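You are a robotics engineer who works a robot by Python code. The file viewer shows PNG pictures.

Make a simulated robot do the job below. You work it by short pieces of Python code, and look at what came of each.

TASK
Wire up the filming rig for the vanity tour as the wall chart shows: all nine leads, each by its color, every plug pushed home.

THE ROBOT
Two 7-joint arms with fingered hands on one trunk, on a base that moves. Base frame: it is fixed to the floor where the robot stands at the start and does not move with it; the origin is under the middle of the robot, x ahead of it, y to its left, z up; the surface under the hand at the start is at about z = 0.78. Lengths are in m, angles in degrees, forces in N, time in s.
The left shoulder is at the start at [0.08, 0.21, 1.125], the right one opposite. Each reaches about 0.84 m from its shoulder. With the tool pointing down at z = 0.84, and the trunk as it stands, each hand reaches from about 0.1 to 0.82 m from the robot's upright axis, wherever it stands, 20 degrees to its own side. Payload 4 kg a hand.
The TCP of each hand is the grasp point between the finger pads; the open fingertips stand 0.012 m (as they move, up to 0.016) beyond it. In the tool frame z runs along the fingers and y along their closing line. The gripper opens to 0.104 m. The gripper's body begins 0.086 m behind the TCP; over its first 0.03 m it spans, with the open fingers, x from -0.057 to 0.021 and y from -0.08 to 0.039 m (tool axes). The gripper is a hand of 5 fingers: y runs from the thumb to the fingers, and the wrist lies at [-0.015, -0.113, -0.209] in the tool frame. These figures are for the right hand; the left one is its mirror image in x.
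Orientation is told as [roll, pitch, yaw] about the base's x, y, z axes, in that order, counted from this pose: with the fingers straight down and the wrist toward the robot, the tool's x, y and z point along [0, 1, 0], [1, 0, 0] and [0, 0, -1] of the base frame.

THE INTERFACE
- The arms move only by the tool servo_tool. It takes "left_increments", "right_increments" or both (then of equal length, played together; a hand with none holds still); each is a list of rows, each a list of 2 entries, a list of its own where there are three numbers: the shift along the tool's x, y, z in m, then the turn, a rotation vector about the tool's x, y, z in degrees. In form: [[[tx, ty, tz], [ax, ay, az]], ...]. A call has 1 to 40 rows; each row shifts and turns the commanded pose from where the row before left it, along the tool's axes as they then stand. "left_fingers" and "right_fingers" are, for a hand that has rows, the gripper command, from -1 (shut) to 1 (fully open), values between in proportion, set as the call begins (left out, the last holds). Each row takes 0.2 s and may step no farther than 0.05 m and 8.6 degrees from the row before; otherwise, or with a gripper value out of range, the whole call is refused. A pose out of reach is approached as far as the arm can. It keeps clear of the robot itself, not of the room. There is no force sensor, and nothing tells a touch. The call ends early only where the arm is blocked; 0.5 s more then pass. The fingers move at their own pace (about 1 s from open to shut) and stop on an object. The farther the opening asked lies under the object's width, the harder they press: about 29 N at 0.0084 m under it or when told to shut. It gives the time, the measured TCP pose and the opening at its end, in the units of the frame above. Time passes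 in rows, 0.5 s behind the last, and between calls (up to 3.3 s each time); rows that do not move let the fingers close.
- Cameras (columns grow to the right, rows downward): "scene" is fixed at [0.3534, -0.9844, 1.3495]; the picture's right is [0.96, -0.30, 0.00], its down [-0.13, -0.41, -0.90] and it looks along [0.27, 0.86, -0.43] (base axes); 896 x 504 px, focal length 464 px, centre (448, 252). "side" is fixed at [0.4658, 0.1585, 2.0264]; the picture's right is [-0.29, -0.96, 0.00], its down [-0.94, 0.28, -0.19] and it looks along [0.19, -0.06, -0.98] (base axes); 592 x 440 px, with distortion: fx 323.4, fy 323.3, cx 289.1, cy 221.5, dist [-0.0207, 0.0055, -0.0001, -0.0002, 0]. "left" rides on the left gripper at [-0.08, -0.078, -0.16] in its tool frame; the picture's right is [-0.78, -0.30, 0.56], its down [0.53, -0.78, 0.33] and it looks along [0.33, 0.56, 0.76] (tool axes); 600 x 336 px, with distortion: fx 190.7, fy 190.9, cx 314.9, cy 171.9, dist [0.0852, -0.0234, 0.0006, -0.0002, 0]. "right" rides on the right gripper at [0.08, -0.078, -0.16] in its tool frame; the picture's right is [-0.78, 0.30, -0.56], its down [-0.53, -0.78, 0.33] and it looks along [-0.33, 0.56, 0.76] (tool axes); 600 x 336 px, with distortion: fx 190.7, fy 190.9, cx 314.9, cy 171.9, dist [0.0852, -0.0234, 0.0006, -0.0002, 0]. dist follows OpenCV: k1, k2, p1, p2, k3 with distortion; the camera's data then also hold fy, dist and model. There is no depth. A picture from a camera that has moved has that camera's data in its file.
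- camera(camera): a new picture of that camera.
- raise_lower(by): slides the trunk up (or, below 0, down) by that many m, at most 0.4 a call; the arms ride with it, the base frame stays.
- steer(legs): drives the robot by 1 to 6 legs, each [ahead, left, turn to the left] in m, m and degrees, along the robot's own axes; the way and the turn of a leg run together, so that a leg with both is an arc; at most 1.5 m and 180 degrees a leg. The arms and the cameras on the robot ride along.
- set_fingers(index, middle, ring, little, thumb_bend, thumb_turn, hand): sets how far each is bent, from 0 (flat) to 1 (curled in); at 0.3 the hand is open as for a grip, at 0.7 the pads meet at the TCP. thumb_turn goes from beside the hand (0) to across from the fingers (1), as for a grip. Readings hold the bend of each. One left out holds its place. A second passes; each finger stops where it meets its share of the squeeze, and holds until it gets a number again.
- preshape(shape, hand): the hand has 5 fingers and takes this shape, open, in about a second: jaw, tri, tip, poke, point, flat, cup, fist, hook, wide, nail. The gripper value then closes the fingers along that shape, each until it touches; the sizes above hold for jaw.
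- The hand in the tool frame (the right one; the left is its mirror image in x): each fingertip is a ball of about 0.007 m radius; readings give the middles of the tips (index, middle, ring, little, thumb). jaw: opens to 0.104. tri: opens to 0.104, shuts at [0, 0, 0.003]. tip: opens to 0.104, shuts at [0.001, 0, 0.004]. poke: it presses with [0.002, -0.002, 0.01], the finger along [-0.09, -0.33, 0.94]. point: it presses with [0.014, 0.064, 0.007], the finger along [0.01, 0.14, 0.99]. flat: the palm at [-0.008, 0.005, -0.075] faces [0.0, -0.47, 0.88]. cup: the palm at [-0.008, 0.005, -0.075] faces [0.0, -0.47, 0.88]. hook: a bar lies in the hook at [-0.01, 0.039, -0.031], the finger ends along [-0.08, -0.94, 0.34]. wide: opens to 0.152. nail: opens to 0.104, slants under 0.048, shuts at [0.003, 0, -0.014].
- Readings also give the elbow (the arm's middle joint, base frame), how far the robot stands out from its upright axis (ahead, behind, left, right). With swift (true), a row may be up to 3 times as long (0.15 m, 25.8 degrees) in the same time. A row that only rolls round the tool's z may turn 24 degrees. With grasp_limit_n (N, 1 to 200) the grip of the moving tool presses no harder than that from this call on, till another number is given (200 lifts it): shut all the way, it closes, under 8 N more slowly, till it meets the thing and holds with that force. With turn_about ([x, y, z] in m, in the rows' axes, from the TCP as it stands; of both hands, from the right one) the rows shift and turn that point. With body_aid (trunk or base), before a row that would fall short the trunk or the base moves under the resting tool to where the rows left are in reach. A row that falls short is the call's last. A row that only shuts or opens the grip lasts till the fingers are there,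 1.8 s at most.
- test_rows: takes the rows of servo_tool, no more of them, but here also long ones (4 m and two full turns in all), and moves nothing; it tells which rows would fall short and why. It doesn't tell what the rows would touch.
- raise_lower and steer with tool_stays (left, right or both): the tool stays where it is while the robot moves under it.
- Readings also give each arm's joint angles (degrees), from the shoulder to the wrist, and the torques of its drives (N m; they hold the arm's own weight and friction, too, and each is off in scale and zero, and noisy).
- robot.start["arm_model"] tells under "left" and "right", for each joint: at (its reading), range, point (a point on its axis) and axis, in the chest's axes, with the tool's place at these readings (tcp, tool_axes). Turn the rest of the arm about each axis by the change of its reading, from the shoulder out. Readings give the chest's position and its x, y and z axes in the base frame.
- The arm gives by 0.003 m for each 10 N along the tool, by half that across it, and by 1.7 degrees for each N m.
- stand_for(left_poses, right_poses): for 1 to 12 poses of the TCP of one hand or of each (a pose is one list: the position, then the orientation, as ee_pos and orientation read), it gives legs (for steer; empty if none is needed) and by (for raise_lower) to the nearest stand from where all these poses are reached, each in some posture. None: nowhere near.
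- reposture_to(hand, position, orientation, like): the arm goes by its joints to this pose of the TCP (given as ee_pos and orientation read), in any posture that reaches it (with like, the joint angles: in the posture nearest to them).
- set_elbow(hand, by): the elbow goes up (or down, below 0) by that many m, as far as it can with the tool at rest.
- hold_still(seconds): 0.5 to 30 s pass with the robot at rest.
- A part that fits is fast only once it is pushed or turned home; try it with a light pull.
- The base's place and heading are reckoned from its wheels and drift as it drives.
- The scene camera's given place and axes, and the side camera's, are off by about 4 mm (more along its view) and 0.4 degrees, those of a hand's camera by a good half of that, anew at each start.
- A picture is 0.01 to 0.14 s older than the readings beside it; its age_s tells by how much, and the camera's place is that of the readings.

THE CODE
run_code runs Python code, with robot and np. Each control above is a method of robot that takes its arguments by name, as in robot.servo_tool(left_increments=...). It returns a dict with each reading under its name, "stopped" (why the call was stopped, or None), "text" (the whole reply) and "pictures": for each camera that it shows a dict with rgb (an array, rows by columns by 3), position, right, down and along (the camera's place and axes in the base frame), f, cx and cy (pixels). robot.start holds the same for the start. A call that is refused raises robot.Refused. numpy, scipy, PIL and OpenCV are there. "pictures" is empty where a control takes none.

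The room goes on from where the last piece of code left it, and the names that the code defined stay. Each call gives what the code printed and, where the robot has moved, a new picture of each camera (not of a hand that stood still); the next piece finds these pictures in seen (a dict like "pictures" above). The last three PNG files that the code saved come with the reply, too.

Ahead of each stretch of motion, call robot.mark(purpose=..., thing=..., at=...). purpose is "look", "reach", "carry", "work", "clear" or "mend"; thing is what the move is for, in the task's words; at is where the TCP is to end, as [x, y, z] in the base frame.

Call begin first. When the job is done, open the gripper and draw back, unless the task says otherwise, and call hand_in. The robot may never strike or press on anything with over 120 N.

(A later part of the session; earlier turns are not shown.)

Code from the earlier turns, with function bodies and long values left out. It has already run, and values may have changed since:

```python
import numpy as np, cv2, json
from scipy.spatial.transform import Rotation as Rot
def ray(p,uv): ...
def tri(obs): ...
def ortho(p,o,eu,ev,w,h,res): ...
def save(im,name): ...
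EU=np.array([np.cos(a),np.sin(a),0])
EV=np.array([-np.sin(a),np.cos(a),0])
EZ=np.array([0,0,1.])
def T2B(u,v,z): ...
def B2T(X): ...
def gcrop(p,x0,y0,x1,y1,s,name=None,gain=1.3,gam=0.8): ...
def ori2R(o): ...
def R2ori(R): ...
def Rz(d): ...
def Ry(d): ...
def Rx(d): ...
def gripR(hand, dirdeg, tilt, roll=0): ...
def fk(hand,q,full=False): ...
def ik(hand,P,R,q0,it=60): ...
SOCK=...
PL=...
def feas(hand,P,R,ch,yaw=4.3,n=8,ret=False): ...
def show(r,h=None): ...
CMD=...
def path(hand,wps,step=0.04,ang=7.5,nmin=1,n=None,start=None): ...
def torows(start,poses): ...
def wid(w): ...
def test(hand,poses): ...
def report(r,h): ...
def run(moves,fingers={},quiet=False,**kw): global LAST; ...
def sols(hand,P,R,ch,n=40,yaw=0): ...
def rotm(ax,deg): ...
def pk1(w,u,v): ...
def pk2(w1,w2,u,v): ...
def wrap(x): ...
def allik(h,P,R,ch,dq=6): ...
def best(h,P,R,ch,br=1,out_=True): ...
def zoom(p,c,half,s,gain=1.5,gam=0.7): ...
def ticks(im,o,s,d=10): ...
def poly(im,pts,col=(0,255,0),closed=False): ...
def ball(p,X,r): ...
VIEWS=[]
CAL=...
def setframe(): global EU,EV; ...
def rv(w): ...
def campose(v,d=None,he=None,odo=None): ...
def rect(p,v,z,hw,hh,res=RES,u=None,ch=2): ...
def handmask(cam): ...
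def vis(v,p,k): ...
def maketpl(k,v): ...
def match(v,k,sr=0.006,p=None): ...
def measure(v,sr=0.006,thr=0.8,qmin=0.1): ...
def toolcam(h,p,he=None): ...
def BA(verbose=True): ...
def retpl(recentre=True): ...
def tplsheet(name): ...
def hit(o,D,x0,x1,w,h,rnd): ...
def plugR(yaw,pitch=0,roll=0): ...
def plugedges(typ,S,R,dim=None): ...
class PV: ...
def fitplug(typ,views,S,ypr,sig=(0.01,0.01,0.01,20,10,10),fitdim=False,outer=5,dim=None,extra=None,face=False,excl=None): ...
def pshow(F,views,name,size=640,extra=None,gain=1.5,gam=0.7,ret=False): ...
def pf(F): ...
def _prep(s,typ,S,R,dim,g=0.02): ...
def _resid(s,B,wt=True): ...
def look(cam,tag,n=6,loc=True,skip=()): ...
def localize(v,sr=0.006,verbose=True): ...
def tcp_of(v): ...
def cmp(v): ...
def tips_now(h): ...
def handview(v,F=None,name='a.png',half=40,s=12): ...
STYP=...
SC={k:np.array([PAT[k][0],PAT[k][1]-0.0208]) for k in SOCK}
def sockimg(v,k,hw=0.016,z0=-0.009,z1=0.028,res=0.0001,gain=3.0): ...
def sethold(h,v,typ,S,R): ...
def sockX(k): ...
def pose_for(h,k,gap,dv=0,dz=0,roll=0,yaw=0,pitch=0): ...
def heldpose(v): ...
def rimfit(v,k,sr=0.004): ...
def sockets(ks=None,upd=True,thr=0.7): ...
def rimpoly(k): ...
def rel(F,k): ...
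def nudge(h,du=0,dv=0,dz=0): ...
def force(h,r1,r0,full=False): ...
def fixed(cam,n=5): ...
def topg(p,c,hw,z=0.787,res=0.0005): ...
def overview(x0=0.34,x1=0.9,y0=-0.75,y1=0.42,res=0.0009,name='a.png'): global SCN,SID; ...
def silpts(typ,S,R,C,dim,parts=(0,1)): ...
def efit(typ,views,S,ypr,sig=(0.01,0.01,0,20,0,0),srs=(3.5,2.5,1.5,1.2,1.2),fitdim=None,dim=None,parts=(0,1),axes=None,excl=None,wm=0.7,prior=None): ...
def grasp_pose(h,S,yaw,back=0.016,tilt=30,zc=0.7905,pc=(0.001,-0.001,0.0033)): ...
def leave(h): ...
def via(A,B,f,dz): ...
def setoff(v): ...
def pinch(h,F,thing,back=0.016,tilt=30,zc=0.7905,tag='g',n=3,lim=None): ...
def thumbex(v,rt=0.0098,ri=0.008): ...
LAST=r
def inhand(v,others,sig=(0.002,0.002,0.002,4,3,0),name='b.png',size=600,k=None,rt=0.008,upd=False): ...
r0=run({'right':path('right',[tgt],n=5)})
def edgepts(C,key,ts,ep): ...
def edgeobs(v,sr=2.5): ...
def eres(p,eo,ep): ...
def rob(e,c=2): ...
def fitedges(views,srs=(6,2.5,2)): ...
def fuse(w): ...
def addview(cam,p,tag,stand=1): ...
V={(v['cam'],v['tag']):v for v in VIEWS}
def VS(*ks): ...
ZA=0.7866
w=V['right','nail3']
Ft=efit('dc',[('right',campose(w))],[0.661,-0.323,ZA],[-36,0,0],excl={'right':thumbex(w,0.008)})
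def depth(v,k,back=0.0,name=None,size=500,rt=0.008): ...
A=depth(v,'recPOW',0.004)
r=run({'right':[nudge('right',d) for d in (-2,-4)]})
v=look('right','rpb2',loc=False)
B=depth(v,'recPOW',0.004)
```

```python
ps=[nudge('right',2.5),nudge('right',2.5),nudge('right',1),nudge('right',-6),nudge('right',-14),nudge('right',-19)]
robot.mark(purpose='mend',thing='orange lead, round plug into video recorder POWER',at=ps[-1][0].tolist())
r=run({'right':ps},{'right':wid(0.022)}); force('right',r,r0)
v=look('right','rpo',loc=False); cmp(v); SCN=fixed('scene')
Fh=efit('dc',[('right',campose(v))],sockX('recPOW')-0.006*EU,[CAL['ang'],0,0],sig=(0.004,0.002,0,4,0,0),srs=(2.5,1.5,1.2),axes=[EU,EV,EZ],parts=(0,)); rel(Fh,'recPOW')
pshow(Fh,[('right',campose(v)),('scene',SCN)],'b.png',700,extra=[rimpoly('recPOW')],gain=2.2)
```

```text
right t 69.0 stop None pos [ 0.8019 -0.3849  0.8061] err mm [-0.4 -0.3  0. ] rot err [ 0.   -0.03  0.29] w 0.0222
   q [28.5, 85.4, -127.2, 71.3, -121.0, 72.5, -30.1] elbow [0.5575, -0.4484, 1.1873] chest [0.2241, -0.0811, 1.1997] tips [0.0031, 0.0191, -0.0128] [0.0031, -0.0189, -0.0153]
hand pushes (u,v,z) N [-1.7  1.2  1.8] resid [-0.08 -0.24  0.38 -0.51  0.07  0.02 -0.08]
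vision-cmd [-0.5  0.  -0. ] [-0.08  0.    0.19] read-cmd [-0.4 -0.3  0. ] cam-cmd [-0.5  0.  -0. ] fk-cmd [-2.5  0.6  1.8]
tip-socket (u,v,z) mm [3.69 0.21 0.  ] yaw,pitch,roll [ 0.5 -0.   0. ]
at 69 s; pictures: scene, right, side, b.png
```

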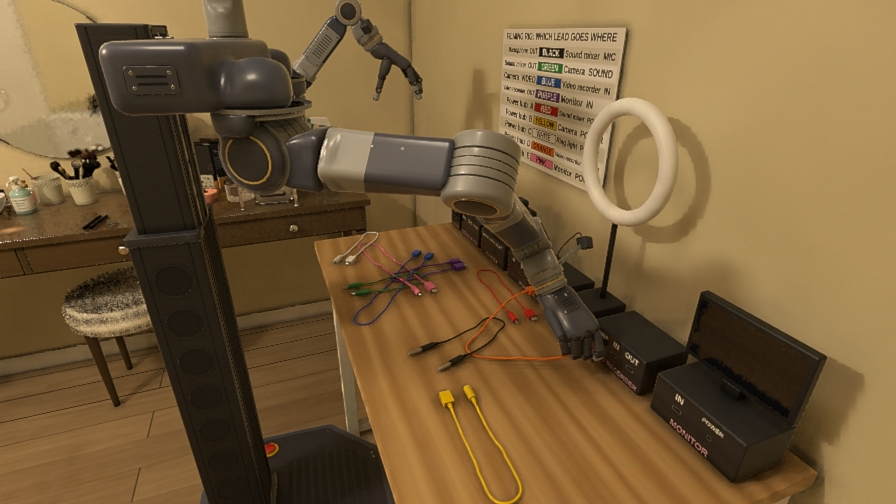

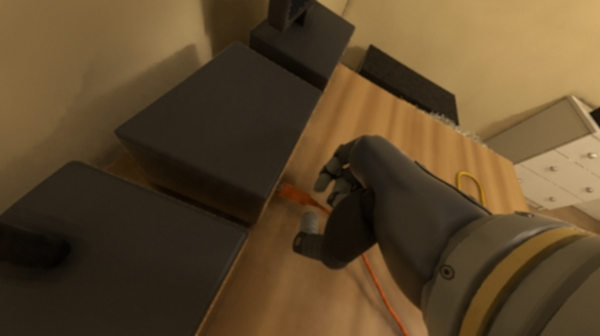

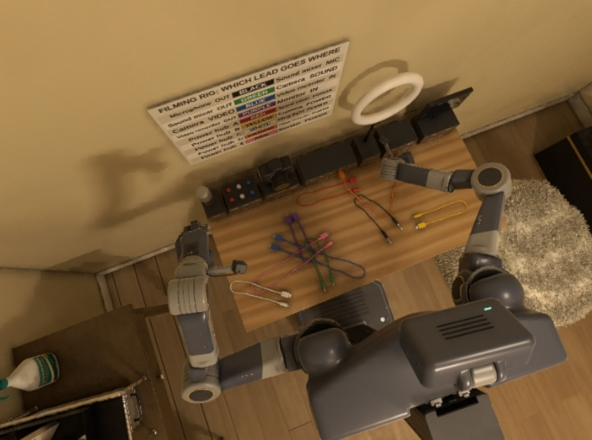

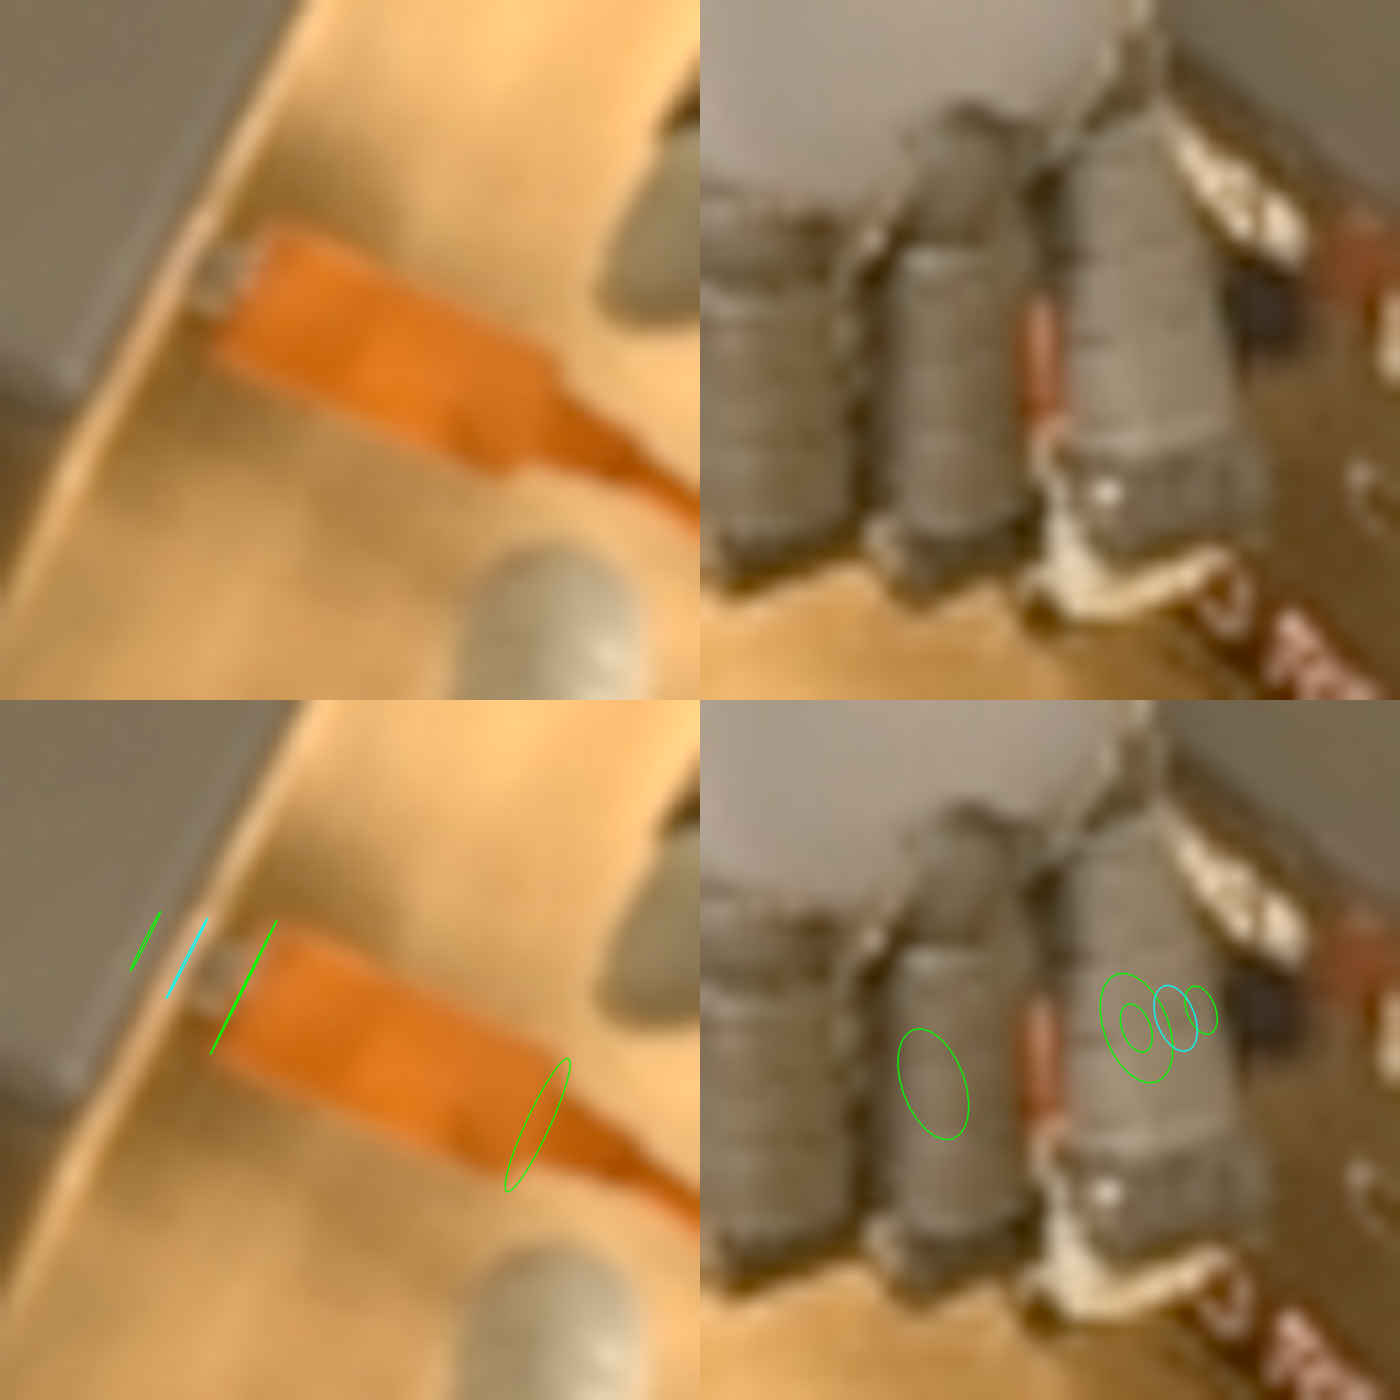

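```python
def pinchpos(h,r=None):
    r=r or LAST; t=np.array(r[h+'_fingertips']); P=np.array(r[h+'_ee_pos']); return P+ori2R(r[h+'_orientation'])@((t[0]+t[4])/2)
print(B2T(pinchpos('right')-sockX('recPOW'))*1e3)
d=B2T(pinchpos('right')-sockX('recPOW'))*1e3
T=nudge('right',(-5.3-27.5-6)-d[0],0.8,-1.8)
r=run({'right':[T]*4},{'right':-1},grasp_limit_n=22); force('right',r,r0)
def seat(v,k,typ,d0,name=None,size=460):
    h=v['cam']; Fh=efit(typ,[(h,campose(v))],sockX(k)-d0*EU,[CAL['ang'],0,0],sig=(0.004,0.002,0,4,0,0),srs=(2.5,1.5,1.2),axes=[EU,EV,EZ],parts=(0,),excl={h:thumbex(v,0.008)})
    print('shoulder gap mm %.1f'%(-B2T(Fh['S']-sockX(k))[0]*1e3),end=' '); rel(Fh,k); return pshow(Fh,[(h,campose(v))],name,size,extra=[rimpoly(k)],gain=2.2,ret=name is None)
v=look('right','rpn0',loc=False); A=seat(v,'recPOW','dc',0.005)
r=run({'right':[nudge('right',d) for d in (2.5,5,7.5,10)]}); force('right',r,r0)
v=look('right','rpn1',loc=False); B=seat(v,'recPOW','dc',0.004)
save(np.hstack([A,B]),'b.png')
```

```text
[-39.3621  -2.8686   1.8798]
right t 70.3 stop None pos [ 0.8022 -0.3834  0.8054] err mm [-0.6  0.4  1.1] rot err [0.1  0.08 0.19] w 0.0025
   q [28.3, 85.2, -127.2, 71.0, -121.0, 72.5, -30.0] elbow [0.5582, -0.4497, 1.1844] chest [0.2241, -0.0811, 1.1997] tips [0.0045, 0.0057, -0.0131] [0.0029, -0.0113, -0.016]
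hand pushes (u,v,z) N [-0.7  0.9  1.5] resid [-0.07 -0.3   0.15 -0.16  0.02  0.02 -0.  ]
shoulder gap mm 5.3 tip-socket (u,v,z) mm [3.74 0.95 0.  ] yaw,pitch,roll [-1.3 -0.   0. ]
right t 71.6 stop None pos [ 0.8036 -0.3846  0.8034] err mm [-9.2 -1.6 -0.9] rot err [-0.03  0.37 -0.02] w 0.0
   q [27.5, 84.5, -127.1, 68.9, -120.3, 72.2, -31.2] elbow [0.5619, -0.4443, 1.1816] chest [0.2204, -0.082, 1.1984] tips [0.0045, 0.0057, -0.0131] [0.0024, -0.0099, -0.0155]
hand pushes (u,v,z) N [16.7  2.1  2.4] resid [ 0.39  0.3   0.09  0.05 -0.07 -0.03 -0.13]
shoulder gap mm 4.9 tip-socket (u,v,z) mm [4.05 0.97 0.  ] yaw,pitch,roll [-2.4 -0.   0. ]
at 72 s; pictures: scene, right, side, b.png
```

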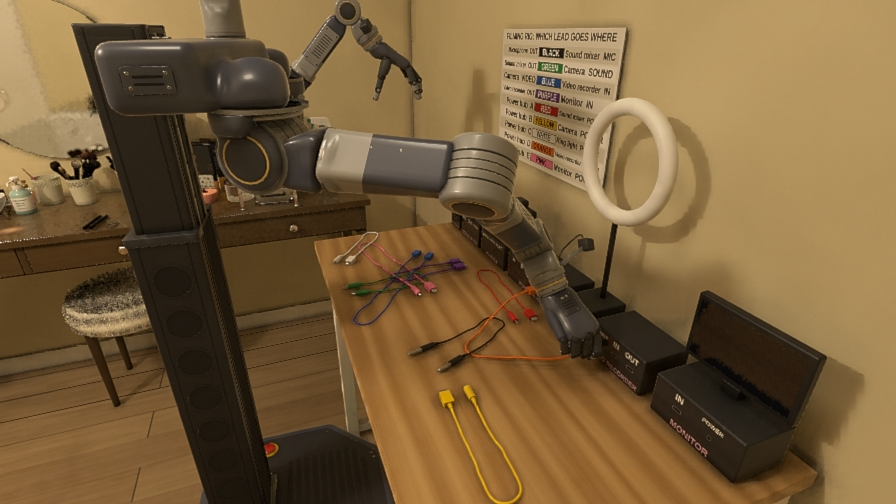

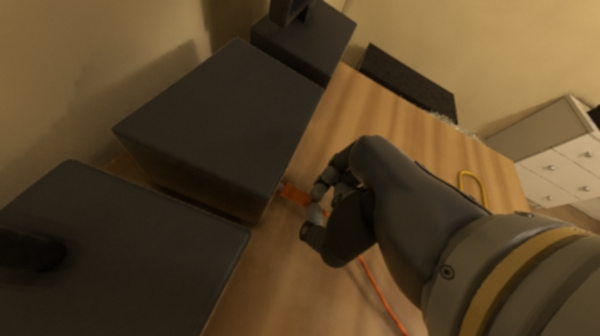

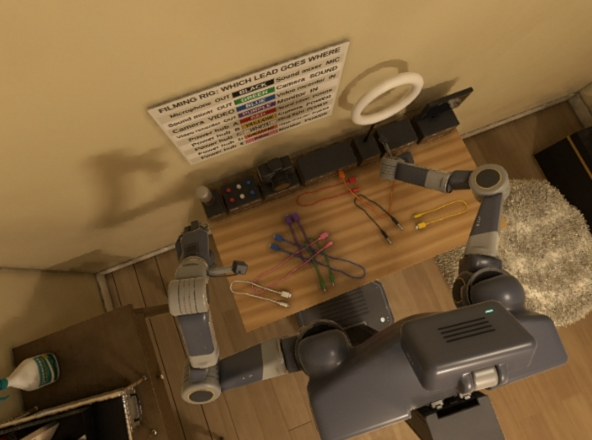

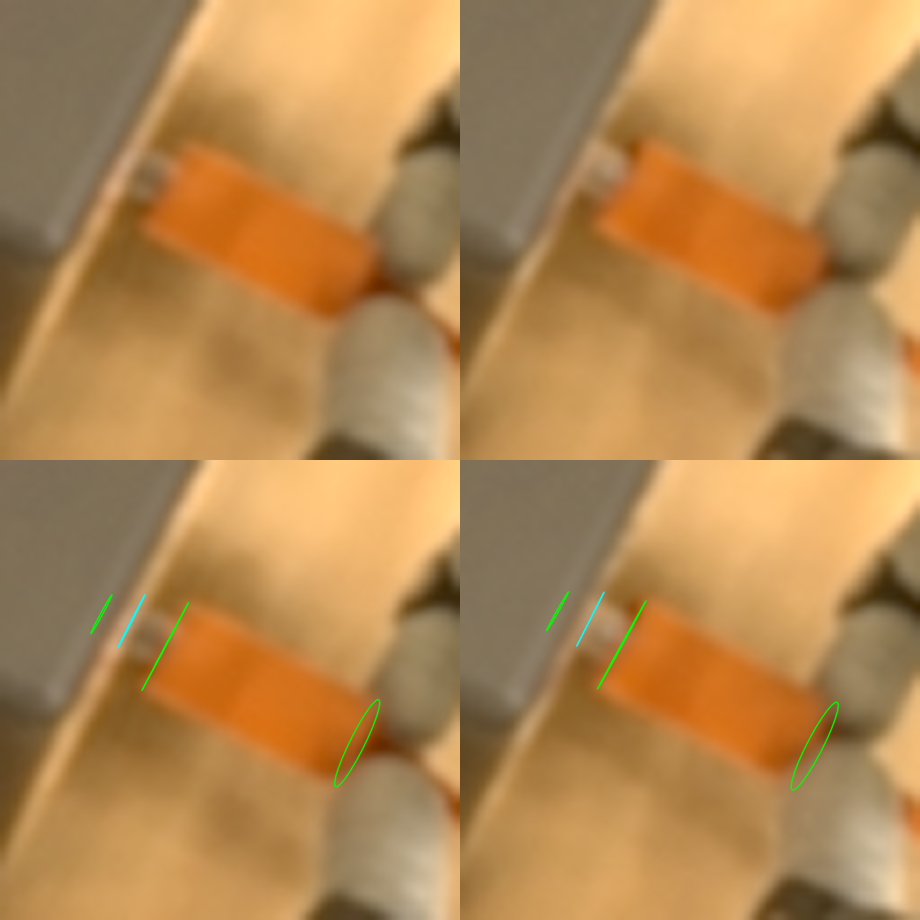

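```python
r=run({'right':[nudge('right',d,0.3) for d in (2,4,6)]}); force('right',r,r0)
v=look('right','rpn2',loc=False); A=seat(v,'recPOW','dc',0.004)
save(np.hstack([B,A]),'b.png')
```

```text
right t 72.4 stop None pos [ 0.8047 -0.3847  0.8009] err mm [-14.1  -2.4  -3.4] rot err [ 0.05  0.58 -0.22] w 0.0
   q [27.1, 84.3, -127.1, 68.0, -119.8, 72.2, -31.8] elbow [0.5599, -0.4434, 1.1799] chest [0.2189, -0.0823, 1.1985] tips [0.0045, 0.0057, -0.0131] [0.0024, -0.0099, -0.0155]
hand pushes (u,v,z) N [26.5  3.3  4.5] resid [ 0.1   0.22  0.43 -0.63 -0.01 -0.01 -0.28]
shoulder gap mm 4.6 tip-socket (u,v,z) mm [4.38 1.82 0.  ] yaw,pitch,roll [-2.6 -0.   0. ]
at 72 s; pictures: scene, side, b.png
```

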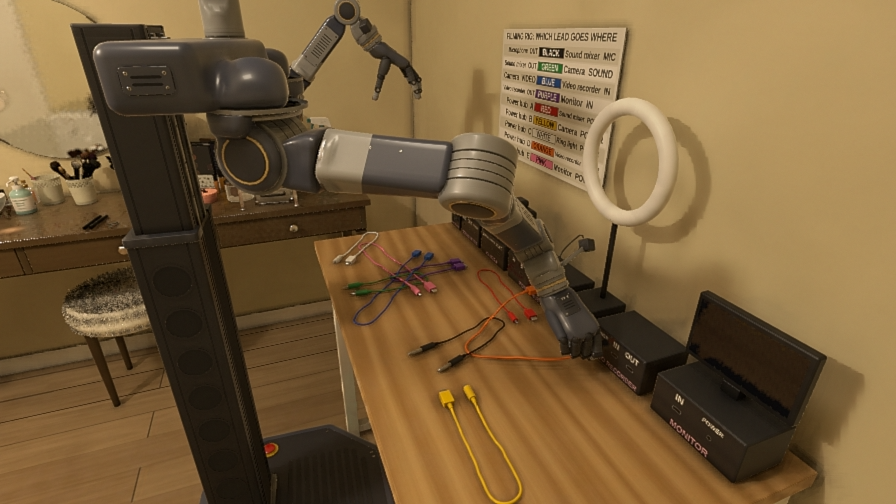

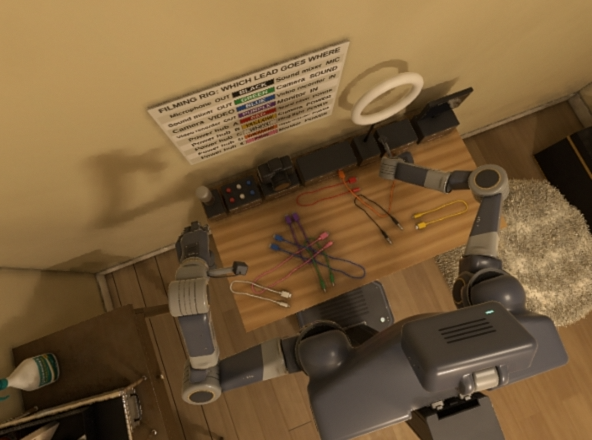

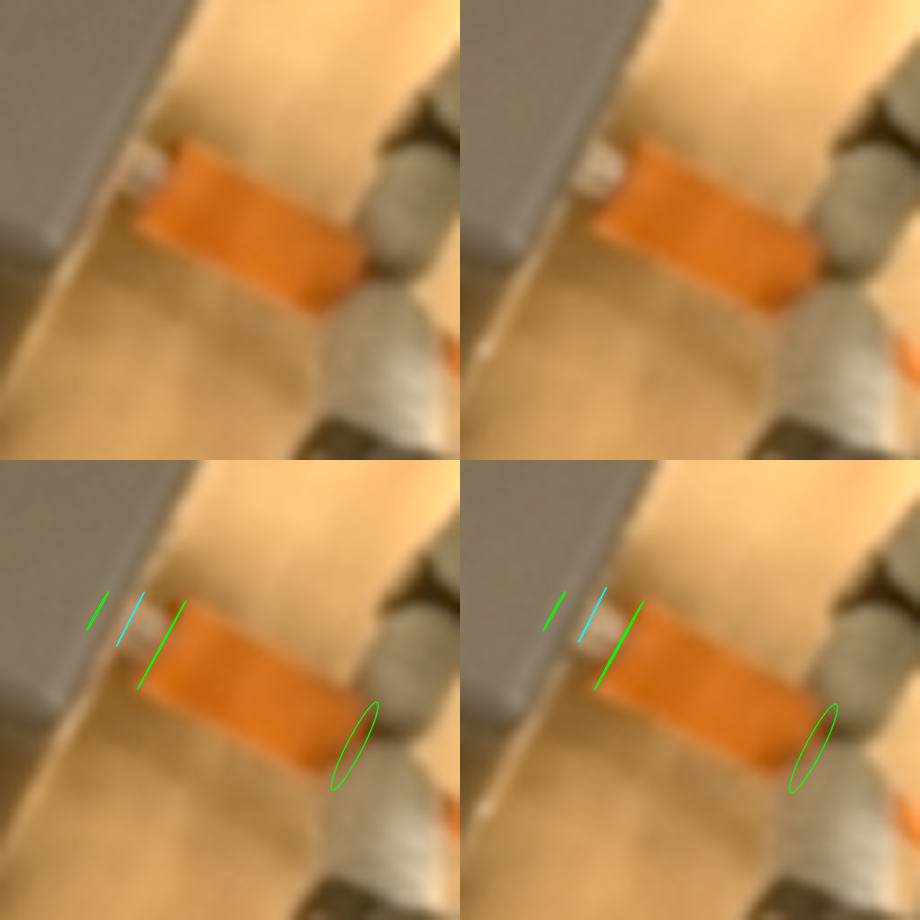

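```python
def twist(pose,axpt,deg):
    Q=Rot.from_rotvec(EU*np.radians(deg)).as_matrix(); return axpt+Q@(pose[0]-axpt),Q@pose[1]
B0=nudge('right',-9.5,-0.6,-0.7); ax=sockX('recPOW')
ps=[nudge('right',-5,-0.3,-0.3),B0]+[twist(B0,ax,d) for d in (6,12,18)]
r=run({'right':ps}); force('right',r,r0)
v=look('right','rpt1',loc=False); A=seat(v,'recPOW','dc',0.004)
save(A,'b.png')
```

```text
right t 73.8 stop None pos [ 0.8028 -0.3809  0.8028] err mm [-6.2 -2.  -0.9] rot err [-0.52  0.3  -0.03] w 0.0
   q [38.2, 84.7, -120.7, 70.5, -111.4, 61.2, -42.6] elbow [0.5271, -0.4919, 1.1788] chest [0.2224, -0.0825, 1.1997] tips [0.0045, 0.0057, -0.0131] [0.0032, -0.0097, -0.0153]
hand pushes (u,v,z) N [11.7  4.2  3.4] resid [ 1.08 -0.55  0.55 -0.43  0.11 -0.07 -0.16]
shoulder gap mm 5.7 tip-socket (u,v,z) mm [3.29 0.98 0.  ] yaw,pitch,roll [-0.9 -0.   0. ]
at 74 s; pictures: scene, right, side, b.png
```

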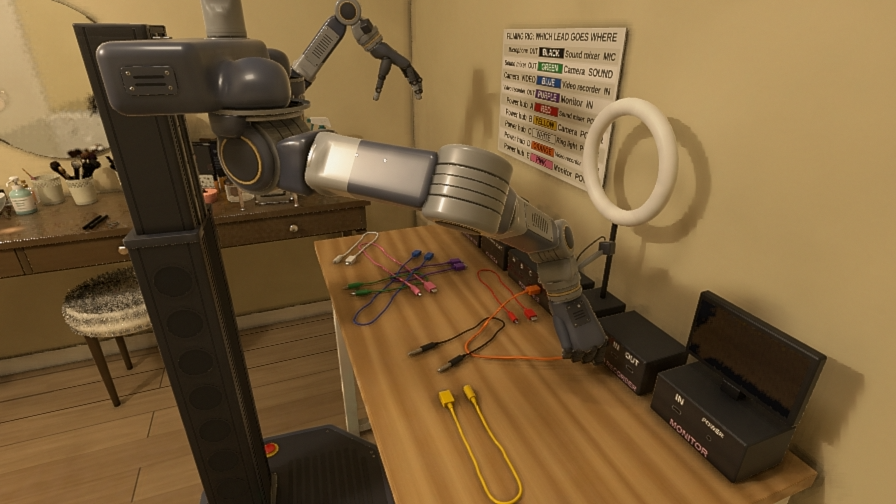

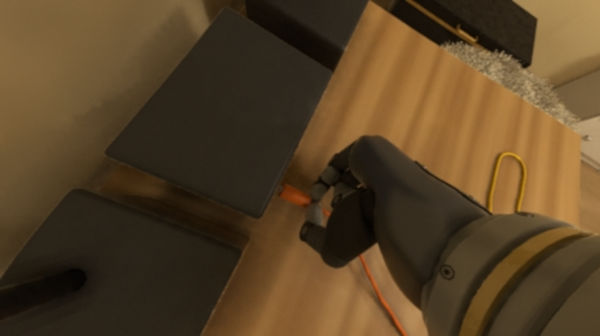

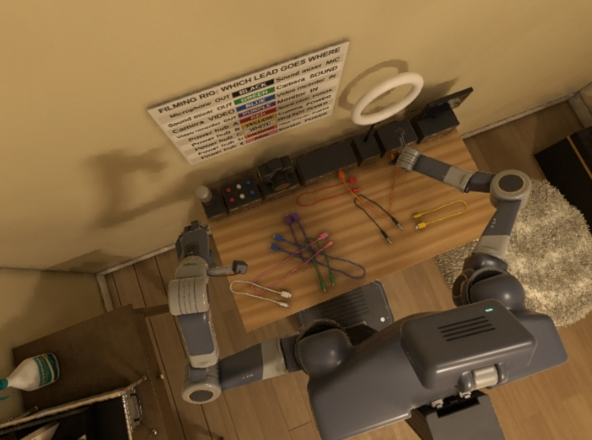

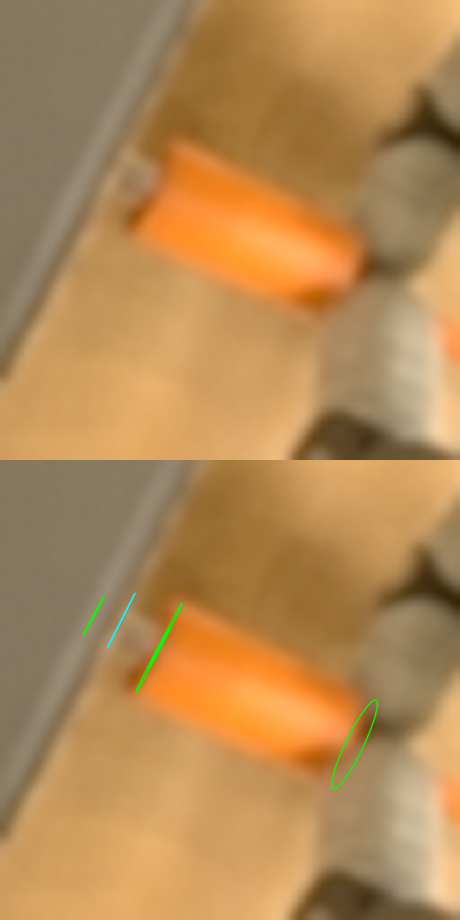

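```python
B1=(B0[0]+(-1.3*EV-1.2*EZ)*1e-3,B0[1])
ps=[twist(B1,ax,d) for d in (12,6,0,-6,-12)]
r=run({'right':ps}); force('right',r,r0)
v=look('right','rpt2',loc=False); B=seat(v,'recPOW','dc',0.004)
save(np.hstack([A,B]),'b.png')
```

```text
right t 75.2 stop None pos [ 0.8048 -0.3866  0.8038] err mm [-4.9  1.6  0.3] rot err [ 0.07  0.34 -0.  ] w 0.0
   q [21.9, 80.4, -128.1, 65.3, -127.7, 81.9, -28.2] elbow [0.5702, -0.4194, 1.1619] chest [0.2225, -0.0797, 1.2014] tips [0.0045, 0.0057, -0.0131] [0.0032, -0.0097, -0.0153]
hand pushes (u,v,z) N [11.  -1.4  1.5] resid [ 0.18  0.2  -0.15  0.27 -0.12 -0.02 -0.09]
shoulder gap mm 3.3 tip-socket (u,v,z) mm [5.73 0.99 0.  ] yaw,pitch,roll [-3.7 -0.   0. ]
at 75 s; pictures: scene, right, side, b.png
```

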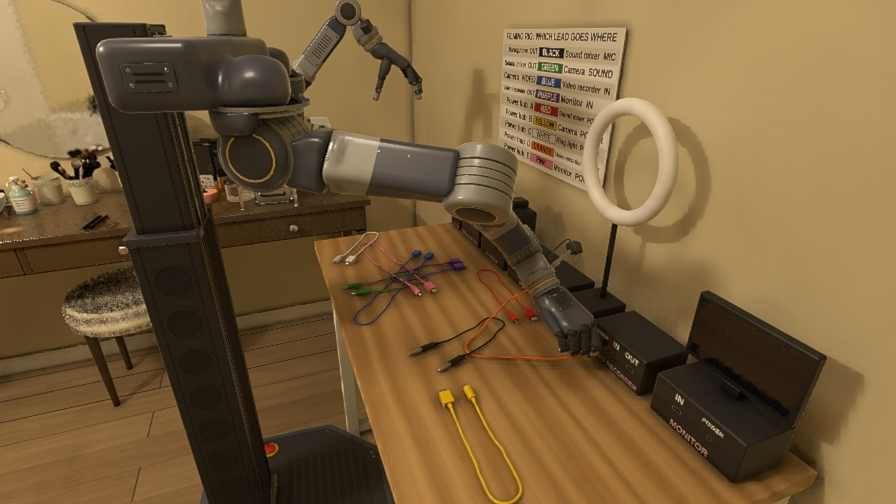

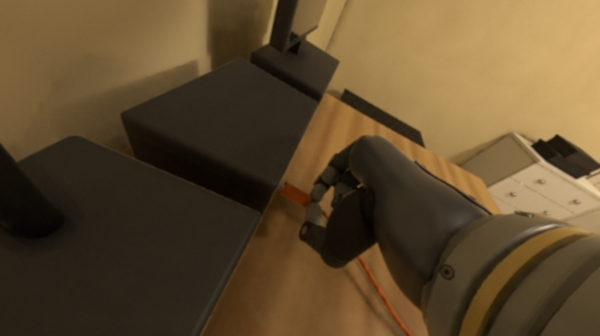

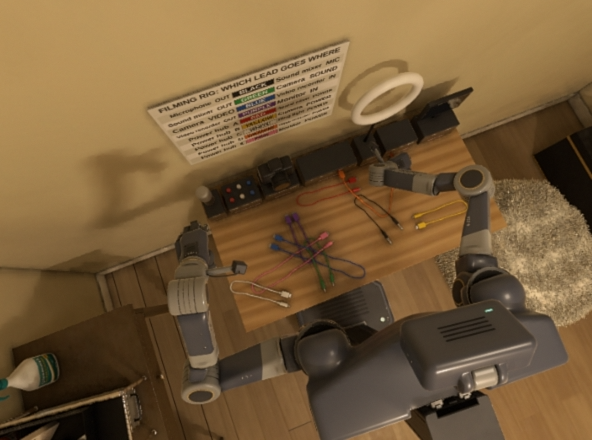

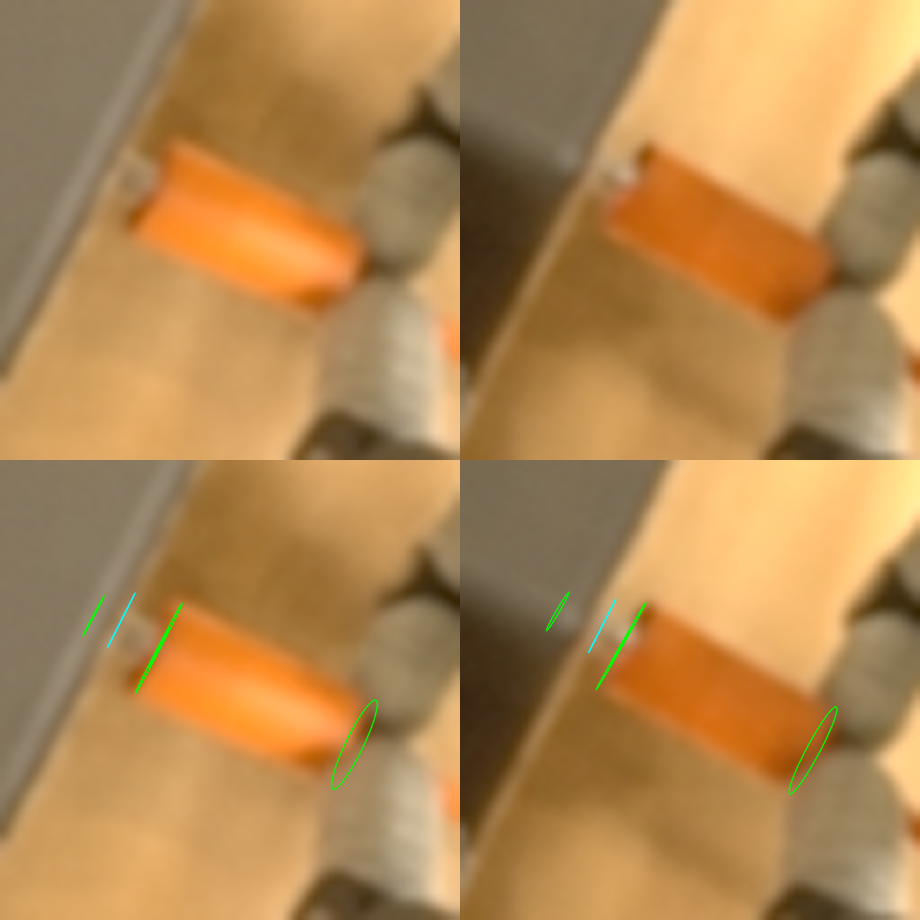

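```python
V={(v['cam'],v['tag']):v for v in VIEWS}
w=V['right','grip1']; P,Rt=tcp_of(w); sc0=campose(V['scene','P0'])
for n,a_,b_ in [('DIP',(315.5,186.5),(440+525/14-0.5,295+590/14-0.5)),('mid',(321,180),(440+500/14-0.5,295+550/14-0.5)),('PIP',(329,169),(440+450/14-0.5,295+485/14-0.5)),('tip',(310,195.5),(440+545/14-0.5,295+610/14-0.5))]:
    X,e=tri([(campose(w),a_),(sc0,b_)]); Y=plugR(-14).T@(X-[0.6597,-0.2475,0.7873]); print(n,'plug frame mm',np.round(Y*1e3,1),e)
w=V['right','nail3']
for n,a_,b_ in [('nDIP',(323.5,179),(440+690/14-0.5,305+790/14-0.5)),('nPIP',(333,160),(440+610/14-0.5,305+770/14-0.5)),('thumbIP',(303,234),(440+770/14-0.5,305+510/14-0.5))]:
    X,e=tri([(campose(w),a_),(sc0,b_)]); Y=plugR(-36).T@(X-[0.661,-0.323,0.7866]); print(n,'plug frame mm',np.round(Y*1e3,1),e)
gcrop(campose(V['right','grip1']),280,140,380,250,9,'a.png',gain=2.2,gam=0.65)
ch=np.array([0.2234,-0.082,1.2])
def mg(h,P,R,ch,br):
    b=best(h,P,R,ch,br); return '--' if b is None else '%d%s'%(b[2],np.round(b[0][[3,4,5,6]]).astype(int).tolist())
for h,br in [('left',-1),('left',1),('right',1)]:
    print(h,br)
    for k in SOCK:
        if STYP[k] in('usb','hdmi'): print('  ',k,mg(h,T2B(0.792,SC[k][0],0.823),gripR(h,4.3,30),ch,br),end=';')
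        else: print('  ',k,mg(h,T2B(0.795,SC[k][0],0.806),gripR(h,4.3,15),ch,br),end=';')
    print()
    for k,q in PL.items():
        flat=k[-1]=='U' or k[:2] in('pu','bl'); print('  ',k,mg(h,[q[0]-0.008,q[1],0.793 if flat else 0.774],gripR(h,q[2],30 if flat else 15),ch,br),end=';')
    print()
```

```text
DIP plug frame mm [-17.9 -21.9   9.3] [array([0.7, 0.3]), array([ 0.4, -0. ])]
mid plug frame mm [-21.9 -25.5  19. ] [array([1. , 0.4]), array([ 0.5, -0. ])]
PIP plug frame mm [-28.2 -30.7  34. ] [array([2.7, 1.1]), array([ 1.4, -0.1])]
tip plug frame mm [-14.4 -14.5   0.3] [array([0.3, 0.1]), array([ 0.2, -0. ])]
nDIP plug frame mm [-14.9 -26.8   4.7] [array([-0.1, -0. ]), array([-0., -0.])]
nPIP plug frame mm [-18.4 -44.   18.2] [array([3.4, 1. ]), array([1.8, 0.7])]
thumbIP plug frame mm [-15.6  31.7   8.5] [array([3.2, 1. ]), array([1.3, 0.5])]
left -1
   mic 35[71, 38, -80, 136];   mixMIC 27[72, 40, -86, 144];   mixOUT 23[72, 43, -89, 148];   mixPOW 21[70, 39, -94, 148];   camSND 18[64, 45, -96, 154];   camPOW 16[59, 42, -99, 154];   camVID 11[66, -22, -103, 140];   A 16[51, -42, -99, 139];   B 17[40, -41, -98, 144];   C 19[25, -39, -95, 150];   D --;   E --;   ring --;   recPOW --;   recIN --;   recOUT --;   monIN --;   monPOW --;
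   redU 62[65, 23, -39, 85];   redB 57[67, 17, -57, 87];   orU 13[35, -38, -101, 155];   orB --;   yeU --;   yeB --;   bk1 51[92, 15, -55, 64];   bk2 62[81, 20, -53, 59];   gr1 15[113, 82, -56, -52];   gr2 15[111, 86, -42, -41];   pu1 10[88, 55, -89, -162];   pu2 11[83, 60, -88, -161];   bl1 15[84, 75, -100, -138];   bl2 16[76, 81, -99, -141];   piU 9[114, -11, -60, 140];   piB 9[115, 6, -80, 145];   whU --;   whB --;
left 1
   mic 27[71, -136, 77, -40];   mixMIC 30[72, -133, 83, -33];   mixOUT 29[72, -131, 85, -29];   mixPOW 27[70, -128, 87, -25];   camSND 27[64, -116, 86, -19];   camPOW 27[59, -113, 87, -18];   camVID 24[66, -123, 90, 1];   A 24[51, -116, 90, -1];   B 24[40, -112, 90, -5];   C 23[25, -109, 89, -10];   D --;   E --;   ring --;   recPOW --;   recIN --;   recOUT --;   monIN --;   monPOW --;
   redU 13[65, -150, 28, -56];   redB 21[67, -142, 46, -65];   orU 22[35, -108, 93, 3];   orB --;   yeU --;   yeB --;   bk1 4[92, -159, 45, -77];   bk2 13[81, -150, 35, -71];   gr1 15[113, -98, 56, 128];   gr2 15[111, -94, 42, 139];   pu1 21[88, -132, 94, 14];   pu2 21[83, -127, 93, 16];   bl1 15[84, -105, 100, 42];   bl2 16[76, -99, 99, 39];   piU -4[114, 169, 60, -40];   piB 0[115, 164, 75, -86];   whU --;   whB --;
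right 1
   mic --;   mixMIC --;   mixOUT --;   mixPOW --;   camSND --;   camPOW --;   camVID --;   A 27[39, -114, 87, -8];   B 27[49, -118, 87, -6];   C 27[57, -122, 87, -5];   D 27[63, -125, 86, -5];   E 27[68, -129, 85, -5];   ring 31[62, -126, 83, -31];   recPOW 33[64, -131, 78, -38];   recIN 21[76, -140, 67, -17];   recOUT 21[74, -141, 63, -21];   monIN 21[64, -140, 50, -32];   monPOW 34[39, -130, 55, -72];
   redU --;   redB --;   orU 15[92, -119, 94, 30];   orB 21[90, -119, 93, 9];   yeU 3[102, -4, 16, 100];   yeB 9[106, -139, 10, -132];   bk1 28[93, -85, 86, 88];   bk2 28[86, -80, 87, 80];   gr1 15[97, -121, 12, -143];   gr2 9[100, -122, 6, -143];   pu1 --;   pu2 15[18, -99, 89, -6];   bl1 30[48, -133, 79, -15];   bl2 27[54, -137, 79, -15];   piU --;   piB 21[38, -50, 93, 50];   whU --;   whB 16[19, -18, 71, 93];
at 75 s; pictures: a.png
```

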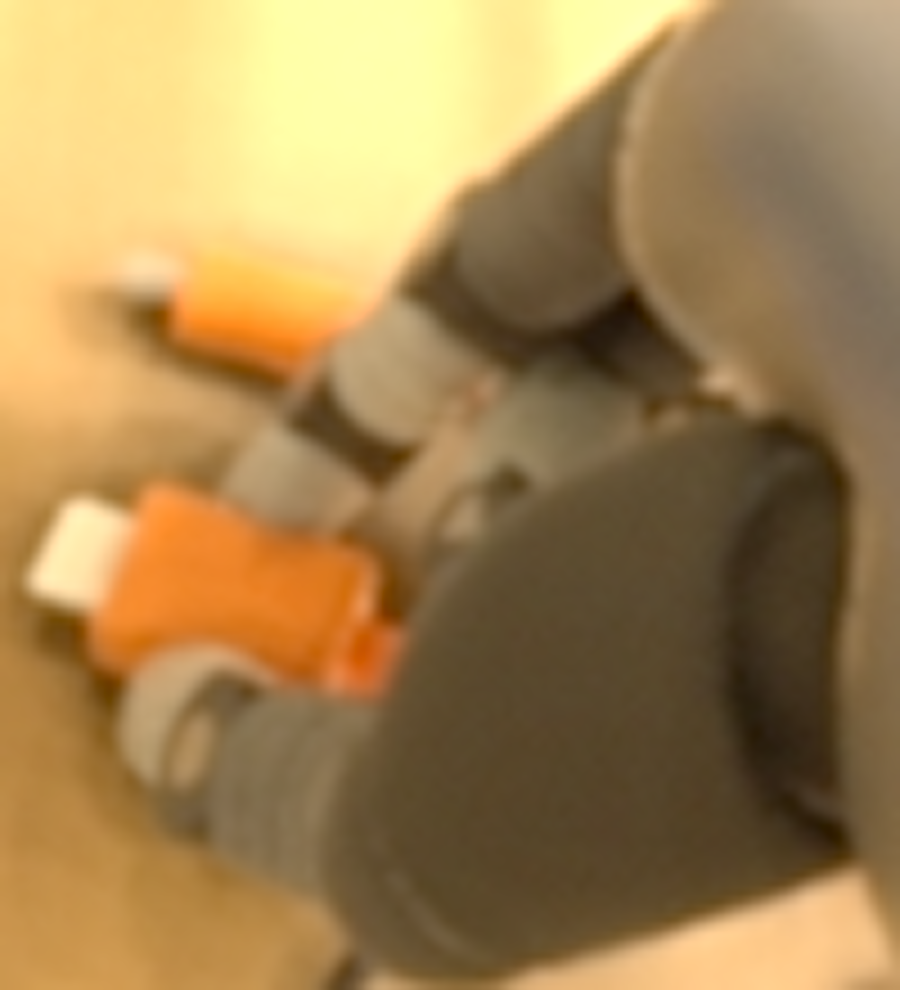

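```python
P,R=nudge('right',-5.5); Rn=gripR('right',4.3,30); W1=(P-0.012*EU+[0,0,0.03],R); W2=(np.array([0.72,-0.33,0.90]),Rn)
ps=[(P,R),(P,R)]+path('right',[W1,W2],start=(P,R),step=0.035)
robot.mark(purpose='clear',thing='orange lead, round plug',at=W2[0].tolist())
r=run({'right':ps},{'right':wid(0.024)},grasp_limit_n=200)
r=robot.preshape(shape='tip',hand='right'); LAST=r
v=look('right','aft2'); cmp(v); SCN=fixed('scene'); SID=fixed('side')
vs=[('right',campose(v)),('scene',SCN)]
Fo=efit('dc',vs,sockX('recPOW')-0.005*EU,[CAL['ang'],0,0],sig=(0.004,0.002,0.002,4,4,0),srs=(2,1.5,1.2),axes=[EU,EV,EZ],parts=(0,)); rel(Fo,'recPOW')
Fu=efit('usb',[('scene',SCN)],sockX('D')-0.001*EU,[CAL['ang'],0,0],sig=(0.004,0,0,0,0,0),srs=(2,1.5,1.2),axes=[EU,EV,EZ],parts=(0,)); rel(Fu,'D')
pshow(Fo,vs,'b.png',600,extra=[rimpoly('recPOW')],gain=2.4)
V={(v['cam'],v['tag']):v for v in VIEWS}
vs=VS(('left','P0'),('left','P1'),('left','P2'),('right','P0'),('scene','P0'))
Fp2=efit('hdmi',vs,[0.7205,0.062,ZA],[4,0,0],fitdim=[0.003]*6); pf(Fp2); pshow(Fp2,vs,'a.png',340)
Fp1=efit('hdmi',vs,[0.7195,0.092,ZA],[2,0,0],fitdim=[0.003]*6); pf(Fp1)
Fb=efit('hdmi',vs,[0.655,0.156,ZA],[50,0,0],fitdim=[0.003]*6); pf(Fb)
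```

```text
right t 77.2 stop None pos [ 0.7207 -0.3296  0.901 ] err mm [0.7 0.4 1. ] rot err [ 0.   0.  -0.1] w 0.0247
   q [35.7, 93.6, -120.4, 107.7, -132.7, 90.6, -1.4] elbow [0.535, -0.4824, 1.2244] chest [0.2237, -0.0815, 1.194] tips [0.0019, 0.0203, -0.0133] [0.0024, -0.0199, -0.0149]
loc right aft2 ['E', 'ring', 'recIN', 'nRing'] rms 0.05 d [-1.4  0.2  0.5] [ 0.01  0.06 -0.  ] sd [0.41 0.43 0.35]
vision-cmd [-0.1  0.4  1.1] [-0.04  0.19 -0.09] read-cmd [0.7 0.2 0.9] cam-cmd [1.5 0.2 0.6] fk-cmd [-1.3 -0.5  1. ]
tip-socket (u,v,z) mm [ 4.05 -0.3  -0.06] yaw,pitch,roll [-1.1  2.2 -0. ]
tip-socket (u,v,z) mm [8.3 0.  0. ] yaw,pitch,roll [ 0. -0.  0.]
hdmi S [0.7184 0.0641 0.7866] ypr [12.7  0.   0. ] dim [27.1 25.4 12.2  5.1 14.1  4.4] sd [0.29 0.3  0.  ] [1.1 0.  0. ] 0.4
hdmi S [0.7179 0.0899 0.7866] ypr [3.6 0.  0. ] dim [27.1 18.5 13.2  6.2 14.4  3.7] sd [0.32 0.31 0.  ] [1.1 0.  0. ] 0.38
hdmi S [0.6536 0.1564 0.7866] ypr [51.9  0.   0. ] dim [28.4 19.3 10.8  8.8 13.8  2.6] sd [0.21 0.21 0.  ] [0.6 0.  0. ] 0.16
at 78 s; pictures: scene, right, side, b.png, a.png
```

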